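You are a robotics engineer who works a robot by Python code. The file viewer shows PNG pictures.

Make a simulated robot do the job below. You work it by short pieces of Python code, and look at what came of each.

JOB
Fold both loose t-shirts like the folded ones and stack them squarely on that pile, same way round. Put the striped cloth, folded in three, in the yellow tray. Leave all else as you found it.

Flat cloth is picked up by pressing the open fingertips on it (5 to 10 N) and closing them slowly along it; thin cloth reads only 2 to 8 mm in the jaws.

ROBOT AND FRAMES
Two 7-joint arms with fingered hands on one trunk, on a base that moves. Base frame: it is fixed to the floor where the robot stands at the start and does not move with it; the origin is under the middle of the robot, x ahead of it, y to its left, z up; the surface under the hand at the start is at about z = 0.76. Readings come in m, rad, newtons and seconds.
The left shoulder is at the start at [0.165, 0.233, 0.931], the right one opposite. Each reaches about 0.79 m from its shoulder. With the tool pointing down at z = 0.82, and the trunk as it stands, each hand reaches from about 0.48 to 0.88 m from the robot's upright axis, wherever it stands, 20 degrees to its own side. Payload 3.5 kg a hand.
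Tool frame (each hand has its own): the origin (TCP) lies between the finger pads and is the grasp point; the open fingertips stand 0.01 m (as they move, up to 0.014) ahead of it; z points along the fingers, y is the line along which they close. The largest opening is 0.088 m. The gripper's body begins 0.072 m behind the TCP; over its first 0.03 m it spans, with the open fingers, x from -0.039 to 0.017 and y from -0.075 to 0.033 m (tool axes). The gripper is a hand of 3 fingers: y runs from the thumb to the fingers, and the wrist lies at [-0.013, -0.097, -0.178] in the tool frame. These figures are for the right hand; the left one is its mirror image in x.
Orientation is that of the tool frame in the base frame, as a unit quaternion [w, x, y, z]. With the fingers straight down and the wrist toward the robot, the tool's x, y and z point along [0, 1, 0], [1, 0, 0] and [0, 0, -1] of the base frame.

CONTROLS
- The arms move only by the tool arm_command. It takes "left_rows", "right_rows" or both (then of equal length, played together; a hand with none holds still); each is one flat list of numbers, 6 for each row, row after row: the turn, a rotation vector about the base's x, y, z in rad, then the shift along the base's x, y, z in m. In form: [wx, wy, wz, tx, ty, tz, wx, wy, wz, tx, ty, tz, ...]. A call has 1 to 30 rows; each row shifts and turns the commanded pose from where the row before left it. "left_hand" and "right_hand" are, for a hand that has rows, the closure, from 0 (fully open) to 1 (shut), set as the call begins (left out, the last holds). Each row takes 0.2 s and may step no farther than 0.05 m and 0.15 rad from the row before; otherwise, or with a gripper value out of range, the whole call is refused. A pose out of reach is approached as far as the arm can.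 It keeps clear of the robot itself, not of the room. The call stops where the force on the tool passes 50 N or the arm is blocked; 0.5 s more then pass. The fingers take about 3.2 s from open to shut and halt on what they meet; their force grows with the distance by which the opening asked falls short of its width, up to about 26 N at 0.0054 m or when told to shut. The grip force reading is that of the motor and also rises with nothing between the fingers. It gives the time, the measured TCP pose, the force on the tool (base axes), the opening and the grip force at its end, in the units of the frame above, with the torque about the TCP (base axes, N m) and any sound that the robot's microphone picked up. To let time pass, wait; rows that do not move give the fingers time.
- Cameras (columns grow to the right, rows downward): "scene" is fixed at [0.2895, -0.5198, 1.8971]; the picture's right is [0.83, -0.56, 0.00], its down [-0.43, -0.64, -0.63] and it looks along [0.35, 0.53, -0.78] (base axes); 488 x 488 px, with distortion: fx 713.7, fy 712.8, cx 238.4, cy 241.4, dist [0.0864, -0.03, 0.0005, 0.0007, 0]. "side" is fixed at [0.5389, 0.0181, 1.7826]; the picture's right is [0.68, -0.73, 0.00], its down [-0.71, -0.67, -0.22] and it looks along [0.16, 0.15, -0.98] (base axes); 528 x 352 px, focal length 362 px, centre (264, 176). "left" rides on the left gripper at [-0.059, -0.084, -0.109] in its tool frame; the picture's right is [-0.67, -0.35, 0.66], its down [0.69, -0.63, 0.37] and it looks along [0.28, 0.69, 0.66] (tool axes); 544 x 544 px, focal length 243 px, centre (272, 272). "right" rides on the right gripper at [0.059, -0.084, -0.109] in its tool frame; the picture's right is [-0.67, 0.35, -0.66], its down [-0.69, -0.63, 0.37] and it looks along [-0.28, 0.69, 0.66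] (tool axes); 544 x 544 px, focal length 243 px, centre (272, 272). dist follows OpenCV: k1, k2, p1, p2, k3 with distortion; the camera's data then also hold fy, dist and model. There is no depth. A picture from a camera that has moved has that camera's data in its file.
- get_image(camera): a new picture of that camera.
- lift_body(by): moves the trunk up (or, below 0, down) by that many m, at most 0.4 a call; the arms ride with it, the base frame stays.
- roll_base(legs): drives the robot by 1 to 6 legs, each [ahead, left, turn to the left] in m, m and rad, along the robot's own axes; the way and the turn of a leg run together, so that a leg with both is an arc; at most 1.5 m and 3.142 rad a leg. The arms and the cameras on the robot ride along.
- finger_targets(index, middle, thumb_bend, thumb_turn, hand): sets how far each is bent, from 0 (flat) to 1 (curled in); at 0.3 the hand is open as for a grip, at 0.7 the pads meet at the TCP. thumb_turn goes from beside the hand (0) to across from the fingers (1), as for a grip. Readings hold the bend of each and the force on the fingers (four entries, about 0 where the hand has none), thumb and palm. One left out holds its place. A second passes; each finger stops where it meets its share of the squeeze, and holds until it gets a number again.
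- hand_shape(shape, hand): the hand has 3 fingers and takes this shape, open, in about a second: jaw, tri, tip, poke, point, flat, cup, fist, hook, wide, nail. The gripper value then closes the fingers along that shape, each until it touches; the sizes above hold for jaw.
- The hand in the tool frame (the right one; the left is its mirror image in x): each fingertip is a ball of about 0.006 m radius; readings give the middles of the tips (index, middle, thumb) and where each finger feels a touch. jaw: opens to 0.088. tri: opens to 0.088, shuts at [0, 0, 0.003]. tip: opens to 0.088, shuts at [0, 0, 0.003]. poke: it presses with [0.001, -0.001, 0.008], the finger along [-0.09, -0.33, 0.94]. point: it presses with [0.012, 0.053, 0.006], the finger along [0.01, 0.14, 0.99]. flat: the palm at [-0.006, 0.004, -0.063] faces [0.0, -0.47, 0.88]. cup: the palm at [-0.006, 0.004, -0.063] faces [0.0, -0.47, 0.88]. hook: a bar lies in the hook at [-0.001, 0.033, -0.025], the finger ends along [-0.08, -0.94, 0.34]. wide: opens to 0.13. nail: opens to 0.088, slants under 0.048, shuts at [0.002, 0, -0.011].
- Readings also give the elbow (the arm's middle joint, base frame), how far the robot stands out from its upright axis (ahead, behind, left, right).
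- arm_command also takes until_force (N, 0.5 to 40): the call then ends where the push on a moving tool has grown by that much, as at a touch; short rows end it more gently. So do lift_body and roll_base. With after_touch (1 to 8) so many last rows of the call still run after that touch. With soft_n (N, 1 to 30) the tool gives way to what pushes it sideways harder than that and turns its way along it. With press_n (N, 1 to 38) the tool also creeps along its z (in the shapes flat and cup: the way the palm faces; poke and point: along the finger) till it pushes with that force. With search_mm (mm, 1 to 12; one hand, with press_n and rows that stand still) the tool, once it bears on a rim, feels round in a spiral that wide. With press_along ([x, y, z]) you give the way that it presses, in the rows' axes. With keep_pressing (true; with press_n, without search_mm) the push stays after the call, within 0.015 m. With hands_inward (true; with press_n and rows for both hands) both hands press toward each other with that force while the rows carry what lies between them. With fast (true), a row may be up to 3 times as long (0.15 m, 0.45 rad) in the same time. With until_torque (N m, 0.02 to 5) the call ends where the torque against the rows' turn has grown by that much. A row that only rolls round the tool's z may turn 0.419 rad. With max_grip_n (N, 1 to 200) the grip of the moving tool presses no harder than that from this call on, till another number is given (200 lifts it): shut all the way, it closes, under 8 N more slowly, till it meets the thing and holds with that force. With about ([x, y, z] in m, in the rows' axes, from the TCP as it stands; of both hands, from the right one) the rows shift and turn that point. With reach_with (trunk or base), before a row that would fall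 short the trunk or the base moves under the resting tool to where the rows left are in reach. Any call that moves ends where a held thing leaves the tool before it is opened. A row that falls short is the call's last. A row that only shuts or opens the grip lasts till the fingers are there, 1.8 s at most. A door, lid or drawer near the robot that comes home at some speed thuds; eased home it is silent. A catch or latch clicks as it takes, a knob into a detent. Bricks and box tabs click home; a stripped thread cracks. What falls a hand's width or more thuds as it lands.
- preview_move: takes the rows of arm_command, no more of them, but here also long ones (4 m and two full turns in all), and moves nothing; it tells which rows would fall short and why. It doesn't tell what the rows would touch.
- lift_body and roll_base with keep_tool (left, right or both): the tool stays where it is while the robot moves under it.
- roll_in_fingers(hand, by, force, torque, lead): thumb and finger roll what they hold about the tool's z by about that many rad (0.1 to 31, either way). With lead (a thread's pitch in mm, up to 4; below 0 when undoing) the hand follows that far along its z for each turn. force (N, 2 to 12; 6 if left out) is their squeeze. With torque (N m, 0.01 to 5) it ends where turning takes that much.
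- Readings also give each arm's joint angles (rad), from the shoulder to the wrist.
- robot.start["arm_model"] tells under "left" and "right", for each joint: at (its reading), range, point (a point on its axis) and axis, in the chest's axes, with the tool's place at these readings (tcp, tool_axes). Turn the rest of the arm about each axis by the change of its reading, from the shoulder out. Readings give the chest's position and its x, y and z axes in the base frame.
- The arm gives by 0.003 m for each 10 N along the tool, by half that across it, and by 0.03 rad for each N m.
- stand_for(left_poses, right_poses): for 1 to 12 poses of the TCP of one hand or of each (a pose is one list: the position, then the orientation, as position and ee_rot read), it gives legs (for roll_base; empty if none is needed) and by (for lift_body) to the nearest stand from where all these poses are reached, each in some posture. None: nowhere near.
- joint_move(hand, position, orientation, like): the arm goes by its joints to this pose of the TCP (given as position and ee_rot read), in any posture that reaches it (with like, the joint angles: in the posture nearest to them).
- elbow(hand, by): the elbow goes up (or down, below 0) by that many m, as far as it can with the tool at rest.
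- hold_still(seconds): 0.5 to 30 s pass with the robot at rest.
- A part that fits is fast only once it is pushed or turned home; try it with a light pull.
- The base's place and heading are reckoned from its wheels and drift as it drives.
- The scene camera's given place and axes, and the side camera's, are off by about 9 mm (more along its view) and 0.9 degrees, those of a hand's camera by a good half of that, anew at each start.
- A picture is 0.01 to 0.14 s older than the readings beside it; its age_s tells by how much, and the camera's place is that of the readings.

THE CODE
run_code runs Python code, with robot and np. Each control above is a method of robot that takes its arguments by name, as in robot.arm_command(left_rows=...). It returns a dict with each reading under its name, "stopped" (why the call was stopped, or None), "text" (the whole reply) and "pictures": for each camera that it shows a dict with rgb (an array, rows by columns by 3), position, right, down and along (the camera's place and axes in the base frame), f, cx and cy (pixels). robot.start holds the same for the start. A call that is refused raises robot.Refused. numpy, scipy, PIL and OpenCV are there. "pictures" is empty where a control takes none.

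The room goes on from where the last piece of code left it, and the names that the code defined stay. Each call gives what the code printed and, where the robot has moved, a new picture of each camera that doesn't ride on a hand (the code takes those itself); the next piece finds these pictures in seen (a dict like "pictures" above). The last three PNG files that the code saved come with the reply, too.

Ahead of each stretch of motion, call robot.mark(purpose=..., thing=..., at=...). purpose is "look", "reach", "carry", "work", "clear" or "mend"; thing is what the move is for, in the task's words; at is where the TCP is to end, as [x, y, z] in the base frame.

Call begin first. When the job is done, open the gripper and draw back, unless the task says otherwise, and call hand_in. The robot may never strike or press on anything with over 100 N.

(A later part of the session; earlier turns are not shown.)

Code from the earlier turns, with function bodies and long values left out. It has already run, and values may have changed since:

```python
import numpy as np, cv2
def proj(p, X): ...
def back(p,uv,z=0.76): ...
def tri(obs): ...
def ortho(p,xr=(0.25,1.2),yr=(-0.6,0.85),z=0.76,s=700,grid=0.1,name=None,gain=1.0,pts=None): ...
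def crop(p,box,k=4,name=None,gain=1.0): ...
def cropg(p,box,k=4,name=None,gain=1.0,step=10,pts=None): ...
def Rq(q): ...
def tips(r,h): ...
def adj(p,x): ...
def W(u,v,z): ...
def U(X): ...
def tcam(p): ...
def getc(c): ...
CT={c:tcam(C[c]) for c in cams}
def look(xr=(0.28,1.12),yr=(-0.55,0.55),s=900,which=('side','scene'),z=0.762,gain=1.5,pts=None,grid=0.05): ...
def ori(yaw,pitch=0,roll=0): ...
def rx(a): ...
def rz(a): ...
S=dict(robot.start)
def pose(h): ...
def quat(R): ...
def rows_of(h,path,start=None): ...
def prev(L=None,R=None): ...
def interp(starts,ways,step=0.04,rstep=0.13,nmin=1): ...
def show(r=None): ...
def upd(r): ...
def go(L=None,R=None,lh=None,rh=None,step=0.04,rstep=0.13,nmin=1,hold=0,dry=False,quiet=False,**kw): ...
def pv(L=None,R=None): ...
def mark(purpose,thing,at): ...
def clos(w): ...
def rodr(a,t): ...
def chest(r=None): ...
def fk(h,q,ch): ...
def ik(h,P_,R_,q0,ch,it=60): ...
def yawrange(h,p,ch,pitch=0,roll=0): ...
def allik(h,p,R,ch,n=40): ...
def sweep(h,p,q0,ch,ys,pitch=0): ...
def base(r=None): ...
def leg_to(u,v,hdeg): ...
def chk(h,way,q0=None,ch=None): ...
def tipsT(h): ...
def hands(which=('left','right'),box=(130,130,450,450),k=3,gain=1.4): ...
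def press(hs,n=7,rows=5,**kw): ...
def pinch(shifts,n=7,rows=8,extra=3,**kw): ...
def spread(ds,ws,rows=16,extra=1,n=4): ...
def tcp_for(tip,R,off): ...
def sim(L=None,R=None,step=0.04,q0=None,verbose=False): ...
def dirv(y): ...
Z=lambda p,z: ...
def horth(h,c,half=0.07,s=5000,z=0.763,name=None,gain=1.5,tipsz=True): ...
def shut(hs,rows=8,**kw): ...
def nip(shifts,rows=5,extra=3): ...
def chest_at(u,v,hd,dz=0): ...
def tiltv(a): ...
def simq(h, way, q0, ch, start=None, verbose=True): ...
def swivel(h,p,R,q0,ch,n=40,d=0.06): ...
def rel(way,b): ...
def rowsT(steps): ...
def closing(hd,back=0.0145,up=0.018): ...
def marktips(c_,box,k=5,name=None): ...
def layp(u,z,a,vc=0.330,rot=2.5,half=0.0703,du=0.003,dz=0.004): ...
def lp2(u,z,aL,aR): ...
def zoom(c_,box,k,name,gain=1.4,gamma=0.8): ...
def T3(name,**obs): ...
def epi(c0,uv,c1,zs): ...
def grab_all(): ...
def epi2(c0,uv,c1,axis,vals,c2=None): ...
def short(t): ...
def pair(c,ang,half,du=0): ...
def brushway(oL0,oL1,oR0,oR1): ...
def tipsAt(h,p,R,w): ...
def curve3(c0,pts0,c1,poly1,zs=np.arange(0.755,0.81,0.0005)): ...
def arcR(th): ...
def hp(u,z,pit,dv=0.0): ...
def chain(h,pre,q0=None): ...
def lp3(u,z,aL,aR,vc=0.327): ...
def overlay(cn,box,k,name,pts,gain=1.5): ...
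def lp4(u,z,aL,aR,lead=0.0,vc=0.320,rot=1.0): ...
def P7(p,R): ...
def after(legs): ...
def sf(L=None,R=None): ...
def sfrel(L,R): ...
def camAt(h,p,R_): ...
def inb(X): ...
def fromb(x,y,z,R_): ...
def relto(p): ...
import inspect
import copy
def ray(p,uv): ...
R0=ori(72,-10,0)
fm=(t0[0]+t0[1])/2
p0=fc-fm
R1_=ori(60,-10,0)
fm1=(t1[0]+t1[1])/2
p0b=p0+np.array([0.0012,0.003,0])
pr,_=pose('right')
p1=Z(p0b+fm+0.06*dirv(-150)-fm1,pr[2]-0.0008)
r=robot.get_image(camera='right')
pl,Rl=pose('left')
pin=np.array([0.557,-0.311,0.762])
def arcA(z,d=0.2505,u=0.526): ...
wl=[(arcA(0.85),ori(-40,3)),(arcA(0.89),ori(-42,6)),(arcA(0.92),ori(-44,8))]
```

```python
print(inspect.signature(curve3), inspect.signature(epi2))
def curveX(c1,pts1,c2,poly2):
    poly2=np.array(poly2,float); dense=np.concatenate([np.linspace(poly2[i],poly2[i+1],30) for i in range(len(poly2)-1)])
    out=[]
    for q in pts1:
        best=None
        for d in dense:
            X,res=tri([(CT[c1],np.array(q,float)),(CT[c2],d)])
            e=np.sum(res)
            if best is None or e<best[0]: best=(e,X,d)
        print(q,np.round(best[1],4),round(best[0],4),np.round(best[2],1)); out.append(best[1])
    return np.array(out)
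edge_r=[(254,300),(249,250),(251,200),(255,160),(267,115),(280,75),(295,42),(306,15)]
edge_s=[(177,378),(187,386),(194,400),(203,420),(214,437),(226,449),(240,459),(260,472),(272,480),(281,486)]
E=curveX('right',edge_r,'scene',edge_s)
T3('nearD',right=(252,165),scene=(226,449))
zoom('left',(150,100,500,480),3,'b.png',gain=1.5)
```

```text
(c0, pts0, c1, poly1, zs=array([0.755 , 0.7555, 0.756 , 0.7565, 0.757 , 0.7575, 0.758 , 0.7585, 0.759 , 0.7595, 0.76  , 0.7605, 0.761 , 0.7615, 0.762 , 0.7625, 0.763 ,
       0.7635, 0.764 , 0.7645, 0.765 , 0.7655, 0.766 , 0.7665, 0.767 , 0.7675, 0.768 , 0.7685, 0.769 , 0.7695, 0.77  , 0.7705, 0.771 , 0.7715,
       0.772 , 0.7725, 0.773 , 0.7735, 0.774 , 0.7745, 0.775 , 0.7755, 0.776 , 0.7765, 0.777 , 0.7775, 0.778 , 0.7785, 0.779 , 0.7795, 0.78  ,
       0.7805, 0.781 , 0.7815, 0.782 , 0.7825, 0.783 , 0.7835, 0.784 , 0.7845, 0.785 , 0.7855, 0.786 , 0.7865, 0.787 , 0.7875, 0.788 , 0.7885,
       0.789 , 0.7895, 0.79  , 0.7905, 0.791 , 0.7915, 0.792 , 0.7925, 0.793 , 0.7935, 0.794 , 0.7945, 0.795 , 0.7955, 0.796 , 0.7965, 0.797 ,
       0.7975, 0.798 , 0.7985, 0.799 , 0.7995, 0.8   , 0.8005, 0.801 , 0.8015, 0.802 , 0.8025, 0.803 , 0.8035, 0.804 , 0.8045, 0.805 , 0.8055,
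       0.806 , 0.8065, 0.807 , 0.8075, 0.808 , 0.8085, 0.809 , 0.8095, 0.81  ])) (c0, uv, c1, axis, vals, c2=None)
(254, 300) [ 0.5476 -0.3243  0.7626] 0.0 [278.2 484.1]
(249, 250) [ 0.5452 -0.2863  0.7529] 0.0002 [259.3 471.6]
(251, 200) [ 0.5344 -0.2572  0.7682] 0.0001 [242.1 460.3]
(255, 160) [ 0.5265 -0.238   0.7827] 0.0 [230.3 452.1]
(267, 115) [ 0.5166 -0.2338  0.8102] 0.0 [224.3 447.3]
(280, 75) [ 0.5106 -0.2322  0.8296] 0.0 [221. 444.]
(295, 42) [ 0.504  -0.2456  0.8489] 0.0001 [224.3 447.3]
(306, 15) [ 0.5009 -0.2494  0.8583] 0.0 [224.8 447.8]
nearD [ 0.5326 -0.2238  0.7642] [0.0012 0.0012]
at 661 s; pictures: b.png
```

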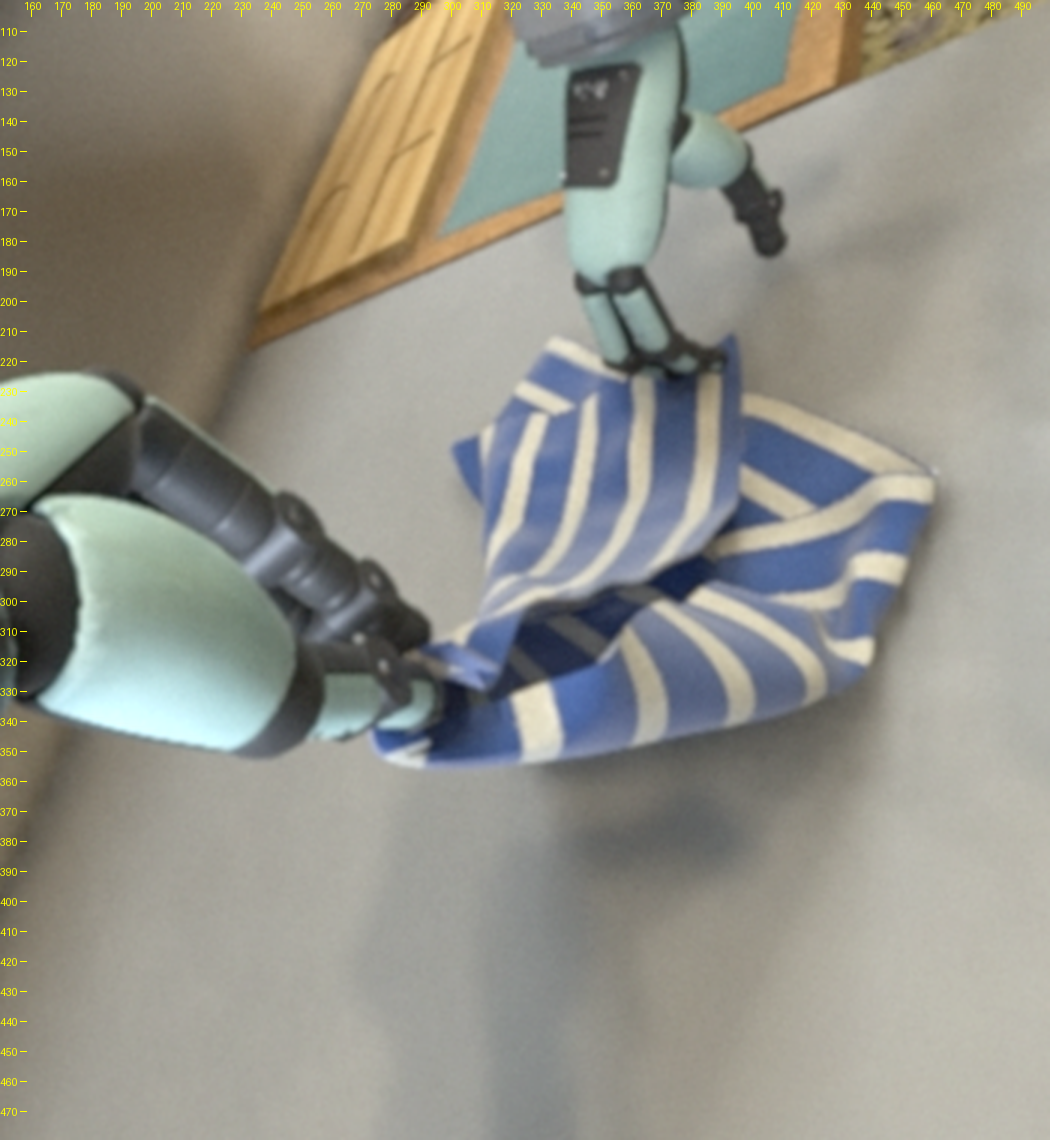

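```python
edge_l=[(393.5,211.5),(396.5,232),(396.5,250),(395.5,266),(386,280),(372,289),(360,294),(340,299),(323,305)]
E=curveX('left',edge_l,'scene',edge_s)
print()
E2=curveX('left',edge_l,'right',edge_r)
T3('CDfold',left=(461,257),right=(168,126))
T3('ADedge9',left=(384,298),right=(259,121))
T3('s10',left=(390,281),right=(252,160))
```

```text
(393.5, 211.5) [ 0.5012 -0.2377  0.8588] 0.0001 [219.4 442.4]
(396.5, 232) [ 0.51   -0.2382  0.8307] 0.0 [223.5 446.5]
(396.5, 250) [ 0.5156 -0.2301  0.8138] 0.0 [222.3 445.3]
(395.5, 266) [ 0.5195 -0.219   0.803 ] 0.0 [219. 442.]
(386, 280) [ 0.5189 -0.1964  0.8183] 0.0002 [208.7 428.8]
(372, 289) [ 0.5197 -0.1788  0.8376] 0.0003 [201.1 415.9]
(360, 294) [ 0.5217 -0.1688  0.8499] 0.0002 [197.4 407.6]
(340, 299) [ 0.5228 -0.1548  0.8727] 0.0001 [191.3 394.7]
(323, 305) [ 0.5223 -0.1432  0.89  ] 0.0001 [185.6 384.9]

(393.5, 211.5) [ 0.5034 -0.2416  0.8544] 0.0 [304.1  19.7]
(396.5, 232) [ 0.5091 -0.2368  0.8324] 0.0001 [280.5  73.9]
(396.5, 250) [ 0.5163 -0.231   0.8124] 0.0 [269.2 108.1]
(395.5, 266) [ 0.5241 -0.2247  0.7931] 0.0 [262.4 132.1]
(386, 280) [ 0.5886 -0.2669  0.6799] 0.0 [250.7 267.2]
(372, 289) [ 0.5204 -0.1796  0.8359] 0.0002 [306.  15.]
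(360, 294) [ 0.5255 -0.1737  0.8361] 0.0083 [306.  15.]
(340, 299) [ 0.5335 -0.1659  0.8382] 0.0231 [306.  15.]
(323, 305) [ 0.5403 -0.1575  0.8401] 0.0357 [306.  15.]
CDfold [ 0.4746 -0.2396  0.7736] [0.0004 0.0004]
ADedge9 [ 0.5329 -0.1947  0.7788] [0.0044 0.0044]
s10 [ 0.5361 -0.2204  0.7668] [0.0036 0.0036]
at 661 s; pictures: none, as the robot has not moved
```

```python
wl=[(arcA(0.955,0.254,0.528),ori(-45,10)),(arcA(0.985,0.258,0.53),ori(-45,12))]
print(wl[-1][0]); sim(wl,None)
mark('mend','striped cloth',tuple(wl[-1][0]))
go(L=wl,step=0.015)
grab_all(); zoom('right',(100,0,400,400),3,'c.png'); zoom('left',(200,150,500,450),3,'b.png',gain=1.5); zoom('scene',(150,320,350,488),5,'a.png',gain=1.6)
```

```text
[ 0.53   -0.1841  0.985 ]
 left: maxerr 0.000 elbow zmin 0.995 v[0.18,0.22] end [0.4  0.18 1.02] wrist zmin 1.10 zmax 1.14 umax 0.45 vmax -0.04 qend [ 2.09  1.03 -0.89  1.92  1.89 -1.52  1.12] q4[1.92,2.04]
4 rows: every row is in reach
t=663.4 stopped=None
 left: p=[ 0.5294 -0.1839  0.985 ] F=[ 0.2 -0.  -0.3] w=0.0000 g=25.9 ff=[0.0, 0.0, 0.0, 0.1, 0.0, 0.0] elb=[0.397 0.176 1.025] q=[ 2.11  1.03 -0.89  1.93  1.9  -1.53  1.14]
 right: p=[ 0.5423 -0.3326  0.7757] F=[-0.3  0.1  5.6] w=0.0400 g=0.1 ff=[0.0, 0.0, 0.0, 0.0, 0.0, 0.0] elb=[ 0.362 -0.621  0.882] q=[ 1.45  1.09 -0.67  1.92  2.   -1.71  0.55] ["left joints allow a turn about the tool's z of: [1.396, -1.745]", 'stops so far: 1']
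at 663 s; pictures: scene, side, c.png, b.png, a.png
```

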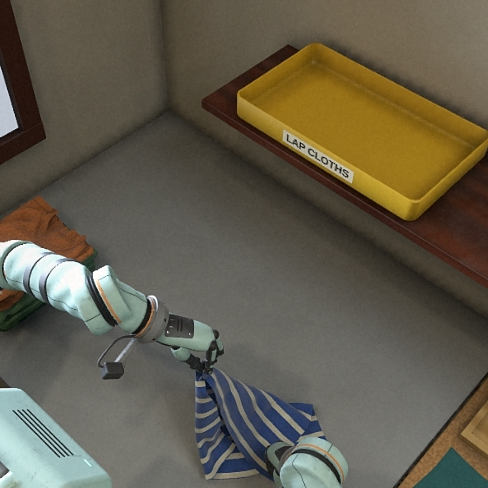

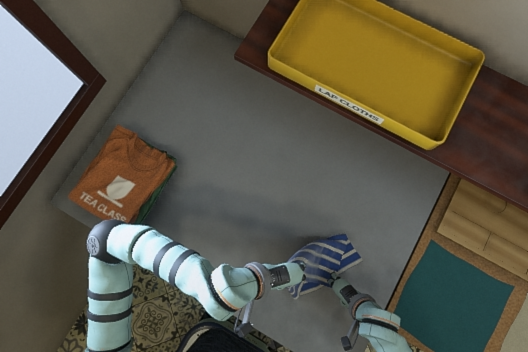

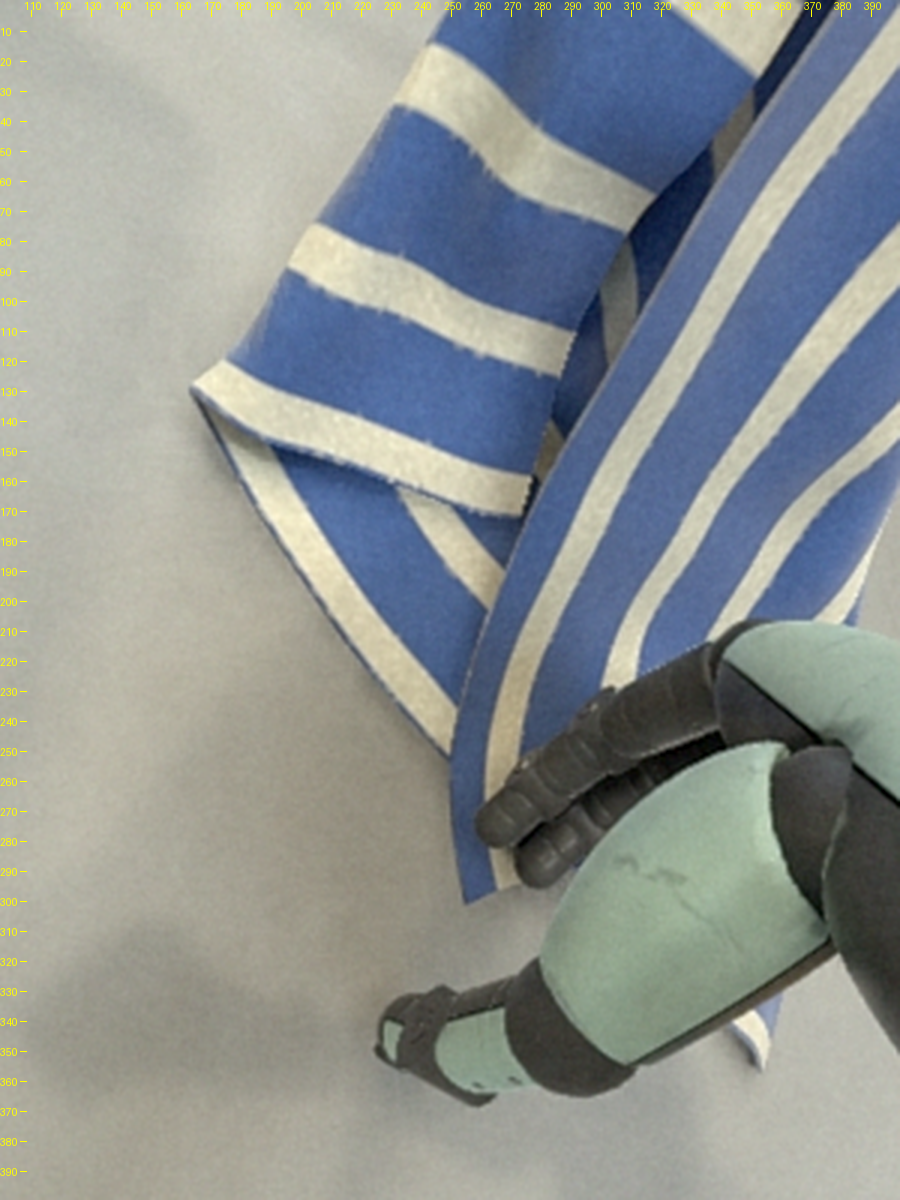

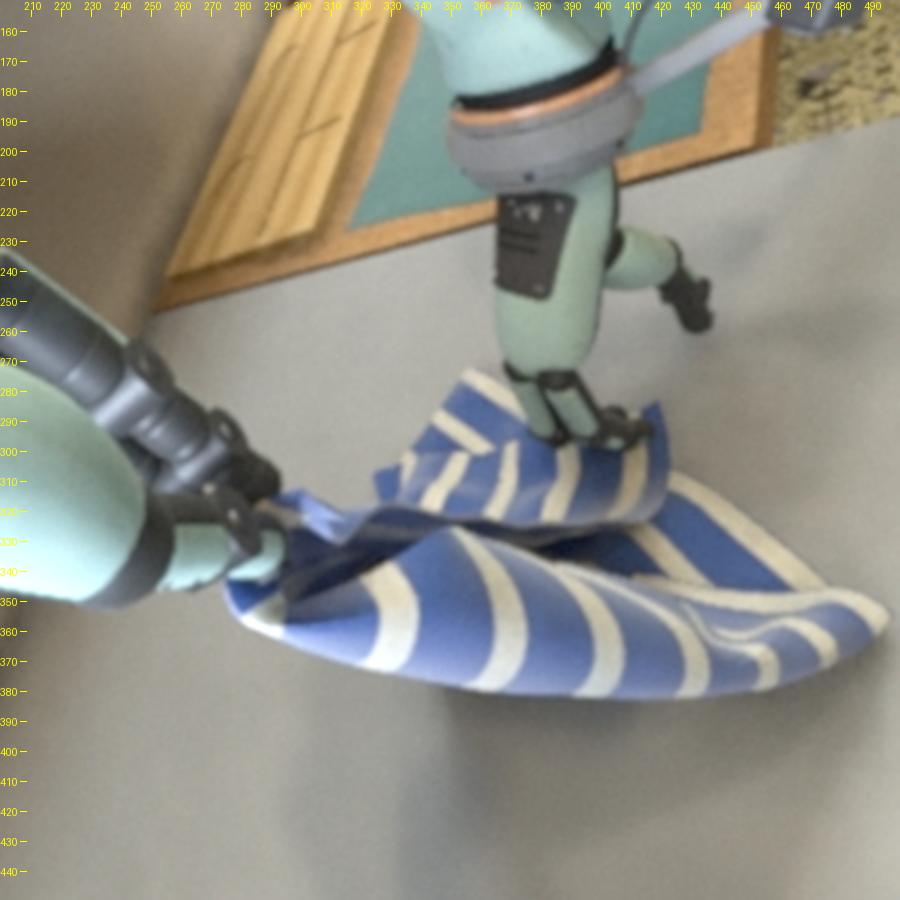

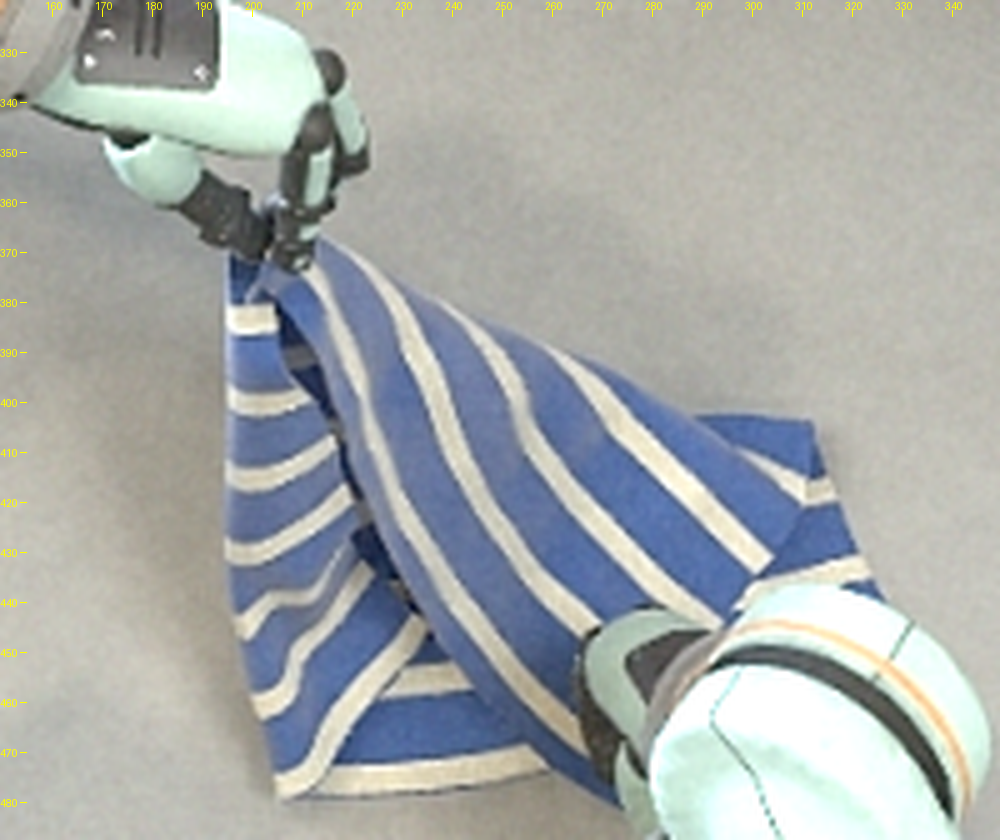

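```python
CT['rold']=copy.deepcopy(CT['right'])
pr,Rr=pose('right')
for (y_,p_,r_) in [(0,33,28),(10,33,25),(20,33,25),(10,30,15)]:
    RN=ori(y_,p_,r_); t=np.array(tipsAt('right',np.zeros(3),RN,0.04))
    pN=np.array([0.505,-0.258,0.781])-t[2]
    print((y_,p_,r_),np.round(RN.T,2).tolist(),np.round(pN,3),np.round(t+pN,3).tolist(),'cam',np.round(pN+RN@np.array([0.059,-0.084,-0.109]),3))
    sim(None,[(pr+np.array([0,-0.003,0.02]),Rr),((0.525,-0.30,0.81),ori((60+y_)/2,12,r_/2)),(pN,RN)])
```

```text
(0, 33, 28) [[0.0, 0.88, 0.47], [0.84, -0.26, 0.48], [0.54, 0.39, -0.74]] [ 0.526 -0.266  0.796] [[0.549, -0.267, 0.809], [0.549, -0.279, 0.802], [0.505, -0.258, 0.781]] cam [ 0.396 -0.235  0.864]
 right: maxerr 0.001 elbow zmin 0.712 v[-0.65,-0.56] end [ 0.31 -0.56  0.71] wrist zmin 0.88 zmax 0.99 umax 0.52 vmax -0.32 qend [ 0.96  0.64 -0.59  2.47  0.52 -1.92  2.01] q4[1.89,2.47]
13 rows: every row is in reach
(10, 33, 25) [[-0.16, 0.89, 0.42], [0.87, -0.08, 0.49], [0.47, 0.44, -0.76]] [ 0.527 -0.261  0.796] [[0.55, -0.258, 0.809], [0.552, -0.27, 0.803], [0.505, -0.258, 0.781]] cam [ 0.393 -0.25   0.863]
 right: maxerr 0.000 elbow zmin 0.746 v[-0.65,-0.59] end [ 0.31 -0.59  0.75] wrist zmin 0.88 zmax 0.99 umax 0.52 vmax -0.34 qend [ 1.    0.81 -0.59  2.46  0.6  -1.66  1.9 ] q4[1.89,2.46]
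12 rows: every row is in reach
(20, 33, 25) [[-0.31, 0.85, 0.42], [0.87, 0.07, 0.49], [0.39, 0.52, -0.76]] [ 0.527 -0.258  0.796] [[0.549, -0.25, 0.809], [0.554, -0.262, 0.803], [0.505, -0.258, 0.781]] cam [ 0.393 -0.27   0.863]
 right: maxerr 0.000 elbow zmin 0.740 v[-0.65,-0.61] end [ 0.29 -0.61  0.74] wrist zmin 0.88 zmax 0.99 umax 0.52 vmax -0.37 qend [ 0.92  0.83 -0.46  2.42  0.69 -1.39  1.62] q4[1.89,2.42]
11 rows: every row is in reach
(10, 30, 15) [[-0.17, 0.95, 0.26], [0.88, 0.02, 0.48], [0.45, 0.31, -0.84]] [ 0.527 -0.258  0.796] [[0.551, -0.252, 0.808], [0.553, -0.265, 0.804], [0.505, -0.258, 0.781]] cam [ 0.394 -0.238  0.862]
 right: maxerr 0.000 elbow zmin 0.779 v[-0.65,-0.59] end [ 0.34 -0.59  0.78] wrist zmin 0.89 zmax 0.99 umax 0.52 vmax -0.33 qend [ 1.16  0.85 -0.69  2.45  0.76 -1.84  1.92] q4[1.89,2.45]
11 rows: every row is in reach
at 664 s; pictures: scene, side
```

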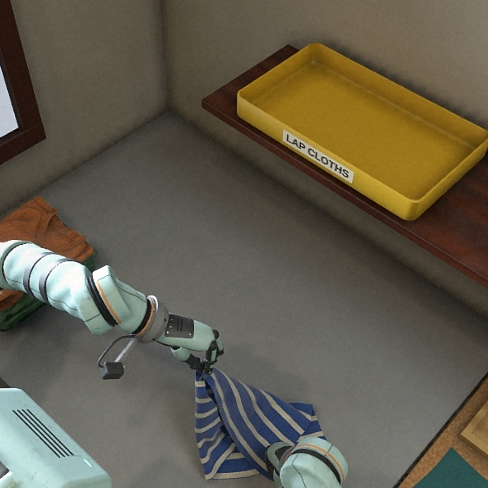

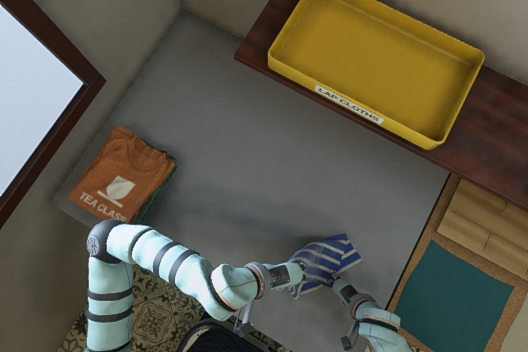

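```python
mark('reach','striped cloth',(0.527,-0.26,0.796))
go(R=[((0.532,-0.315,0.81),ori(45,3,6))],step=0.02)
upd(robot.elbow(hand='right',by=0.08)); show()
RN=ori(10,30,20); t=np.array(tipsAt('right',np.zeros(3),RN,0.04)); pN=np.array([0.502,-0.26,0.783])-t[2]
sim(None,[((0.518,-0.28,0.81),ori(22,22,15)),(pN,RN)])
grab_all(); zoom('right',(100,0,400,400),3,'c.png'); zoom('scene',(150,320,350,488),5,'a.png',gain=1.6)
```

```text
t=665.5 stopped=None
 left: p=[ 0.5297 -0.1839  0.9849] F=[-0.2 -0.5 -0.3] w=0.0000 g=26.1 ff=[0.0, 0.0, 0.0, 0.1, 0.1, 0.1] elb=[0.397 0.177 1.025] q=[ 2.11  1.03 -0.89  1.93  1.9  -1.53  1.14]
 right: p=[ 0.532  -0.3152  0.8089] F=[-0.6 -0.5  0. ] w=0.0400 g=0.0 ff=[0.1, 0.1, 0.0, 0.0, 0.0, 0.1] elb=[ 0.339 -0.645  0.881] q=[ 1.35  1.18 -0.55  2.09  1.82 -1.48  0.84] ["right joints allow a turn about the tool's z of: [2.094, -1.396]", 'stops so far: 1']
t=666.6 stopped=None
 left: p=[ 0.5297 -0.1842  0.9847] F=[-0.6 -0.5 -0.2] w=0.0000 g=26.6 ff=[0.0, 0.0, 0.0, 0.0, 0.1, 0.0] elb=[0.397 0.177 1.025] q=[ 2.11  1.03 -0.89  1.93  1.9  -1.53  1.14]
 right: p=[ 0.532  -0.3163  0.8081] F=[-0.3 -0.3  0. ] w=0.0400 g=0.1 ff=[0.0, 0.0, 0.0, 0.1, 0.1, 0.0] elb=[ 0.328 -0.659  0.958] q=[ 1.67  1.38 -0.99  2.11  1.83 -1.13  0.74] ['stops so far: 1']
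 right: maxerr 0.000 elbow zmin 0.829 v[-0.67,-0.62] end [ 0.35 -0.62  0.83] wrist zmin 0.89 zmax 0.97 umax 0.46 vmax -0.34 qend [ 1.28  1.03 -0.84  2.47  0.74 -1.7   2.13] q4[2.17,2.47]
8 rows: every row is in reach
at 667 s; pictures: scene, side, c.png, a.png
```

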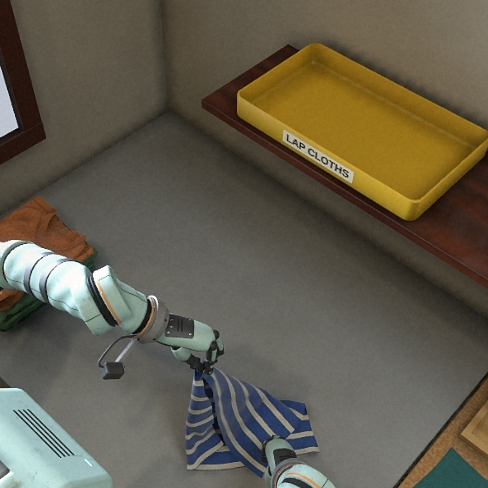

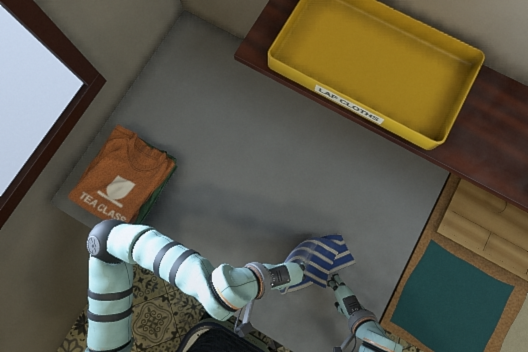

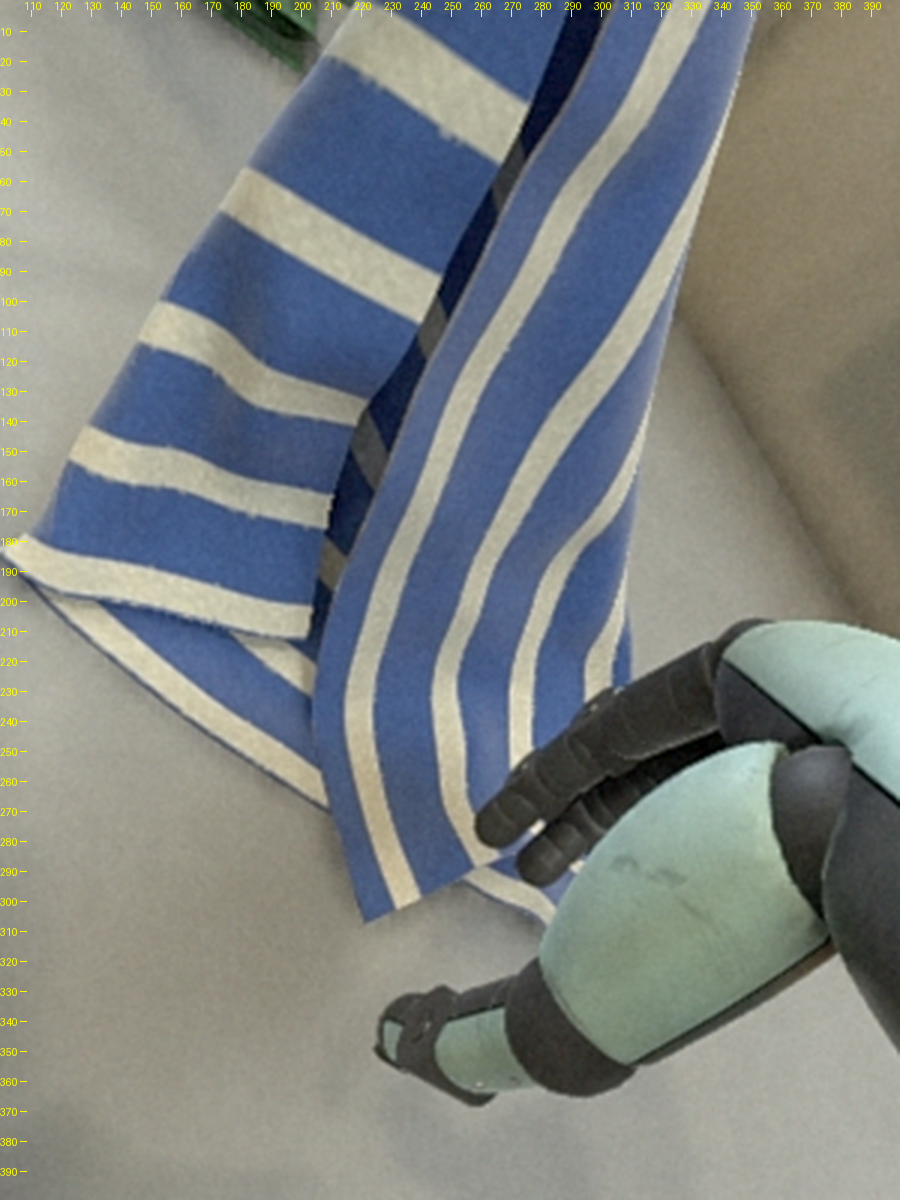

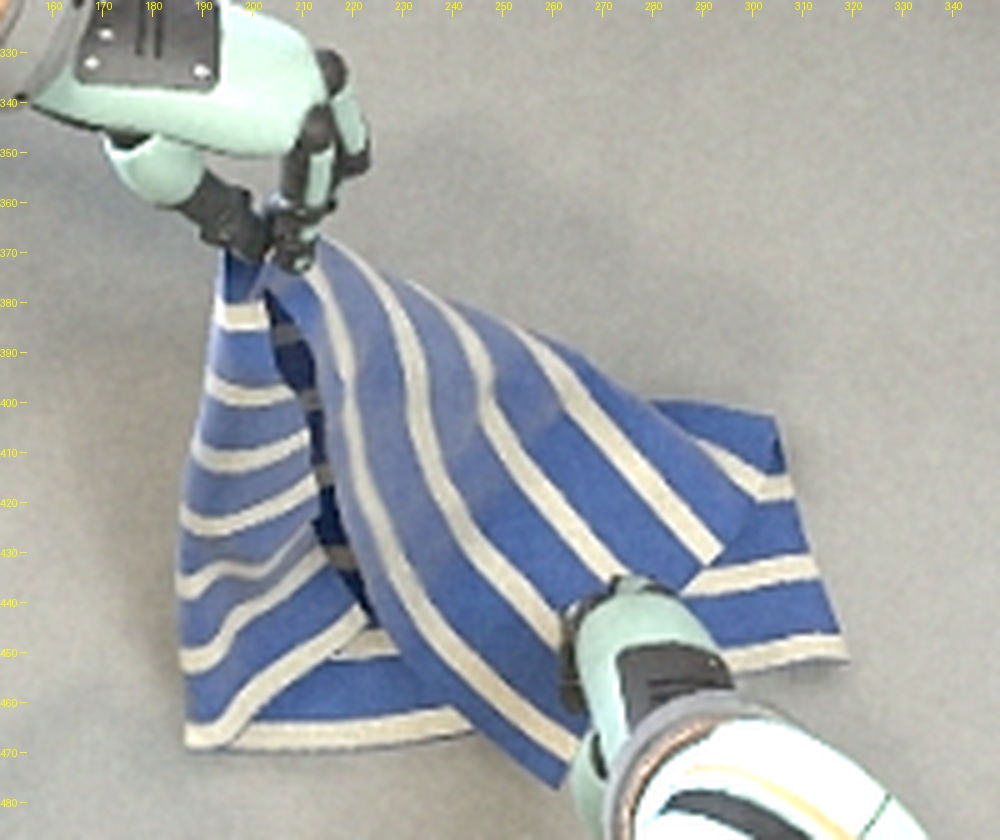

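```python
T3('B',right=(221,307),scene=(261.3,477.3))
T3('D',right=(202,212),scene=(222.5,443))
T3('s1BC',right=(235,301),scene=(264.5,470))
horth('right',(0.55,-0.27),half=0.08,s=5500,name='c.png'); zoom('left',(200,150,520,450),3,'b.png',gain=1.5); look((0.43,0.72),(-0.38,-0.1),s=3000,which=('side',))
```

```text
B [ 0.5379 -0.297   0.7605] [0.0002 0.0002]
D [ 0.5351 -0.2138  0.7677] [0.0015 0.0015]
s1BC [ 0.5498 -0.2936  0.7626] [0.0005 0.0005]
at 667 s; pictures: c.png, b.png, o_side.png
```

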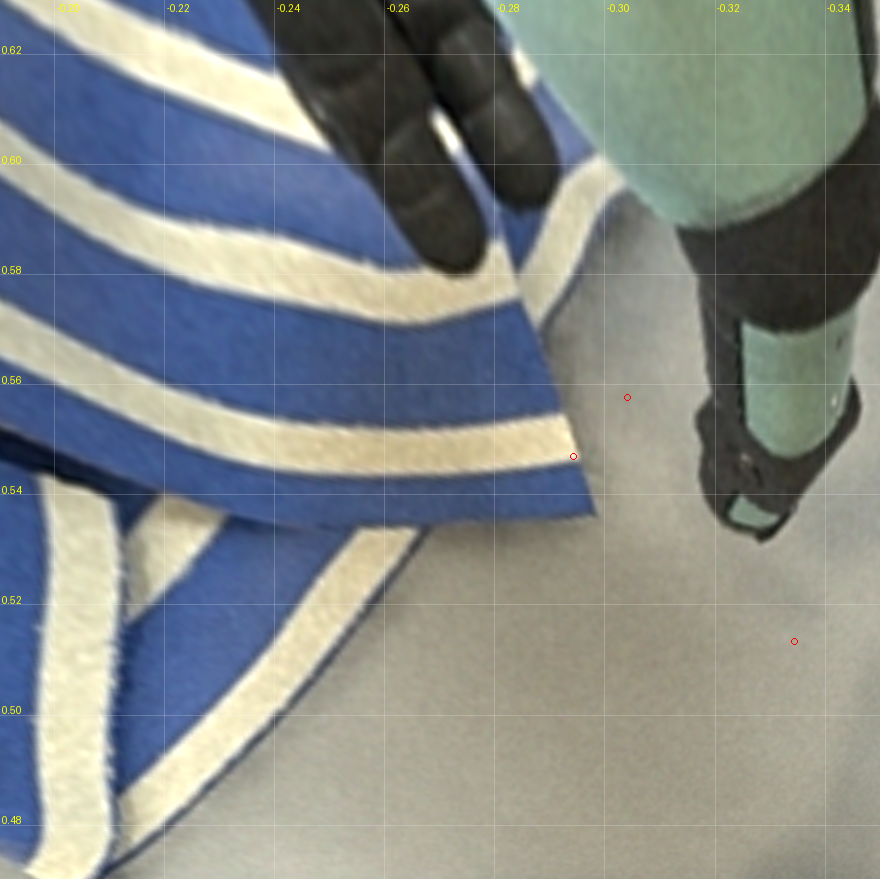

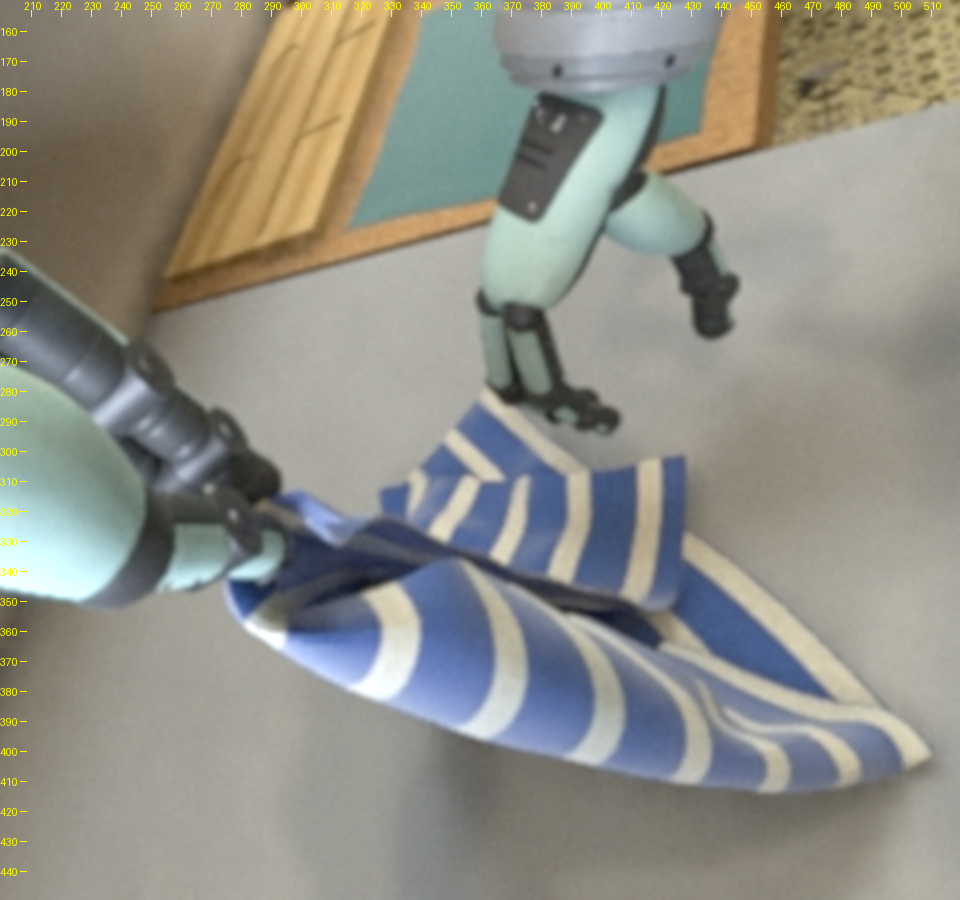

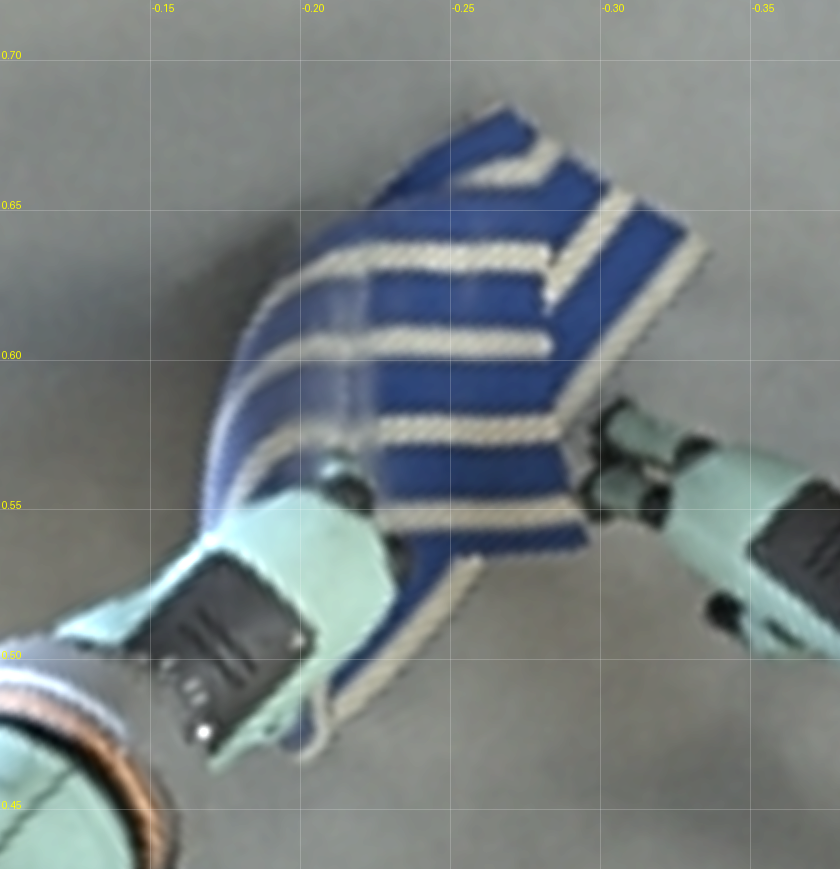

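```python
CT['rold']=copy.deepcopy(CT['right'])
RN=ori(3,29,22); tt=np.array(tipsAt('right',np.zeros(3),RN,0.04)); print(np.round(tt,3))
P=lambda u,v,z: (np.array([u,v,z])-tt[2],RN)
w_=[((0.522,-0.275,0.812),ori(20,20,14)),P(0.506,-0.230,0.781)]
sim(None,w_); sim(None,w_+[P(0.548,-0.222,0.776),P(0.55,-0.275,0.778)])
```

```text
[[ 0.025  0.002  0.011]
 [ 0.025 -0.011  0.006]
 [-0.022  0.005 -0.014]]
 right: maxerr 0.000 elbow zmin 0.855 v[-0.66,-0.58] end [ 0.39 -0.58  0.86] wrist zmin 0.89 zmax 0.97 umax 0.46 vmax -0.30 qend [ 1.49  0.94 -1.07  2.42  0.82 -1.95  2.48] q4[2.17,2.45]
9 rows: every row is in reach
 right: maxerr 0.000 elbow zmin 0.855 v[-0.66,-0.57] end [ 0.36 -0.62  0.88] wrist zmin 0.89 zmax 0.97 umax 0.46 vmax -0.29 qend [ 1.48  1.13 -1.06  2.33  0.72 -1.59  2.32] q4[2.17,2.44]
13 rows: every row is in reach
at 667 s; pictures: scene, side
```

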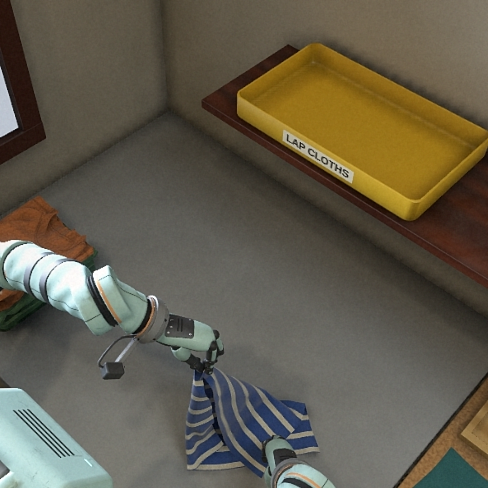

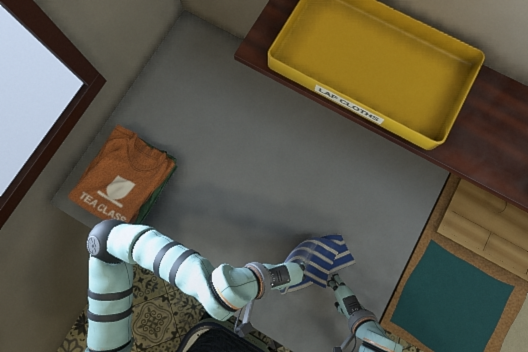

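```python
mark('reach','striped cloth',tuple(w_[-1][0]))
go(R=w_,step=0.02)
grab_all(); zoom('right',(120,150,400,430),4,'c.png'); zoom('left',(330,230,520,420),5,'b.png',gain=1.5); zoom('scene',(170,390,330,488),6,'a.png',gain=1.6)
print(np.round(tipsT('right'),4))
```

```text
t=668.8 stopped=None
 left: p=[ 0.5298 -0.1836  0.9848] F=[-0.1 -0.7 -0.2] w=0.0000 g=26.6 ff=[0.1, 0.0, 0.0, 0.0, 0.1, 0.0] elb=[0.397 0.177 1.025] q=[ 2.11  1.03 -0.89  1.93  1.9  -1.53  1.14]
 right: p=[ 0.5283 -0.2337  0.795 ] F=[-1.   0.9  0.3] w=0.0400 g=0.0 ff=[0.2, 0.1, 0.0, 0.0, 0.0, 0.0] elb=[ 0.387 -0.577  0.854] q=[ 1.49  0.92 -1.06  2.44  0.84 -2.    2.5 ] ["right joints allow a turn about the tool's z of: [0.524, -5.934]", 'stops so far: 1']
[[ 0.553  -0.2315  0.8053]
 [ 0.5534 -0.2455  0.8016]
 [ 0.5058 -0.2297  0.7823]]
at 669 s; pictures: scene, side, c.png, b.png, a.png
```

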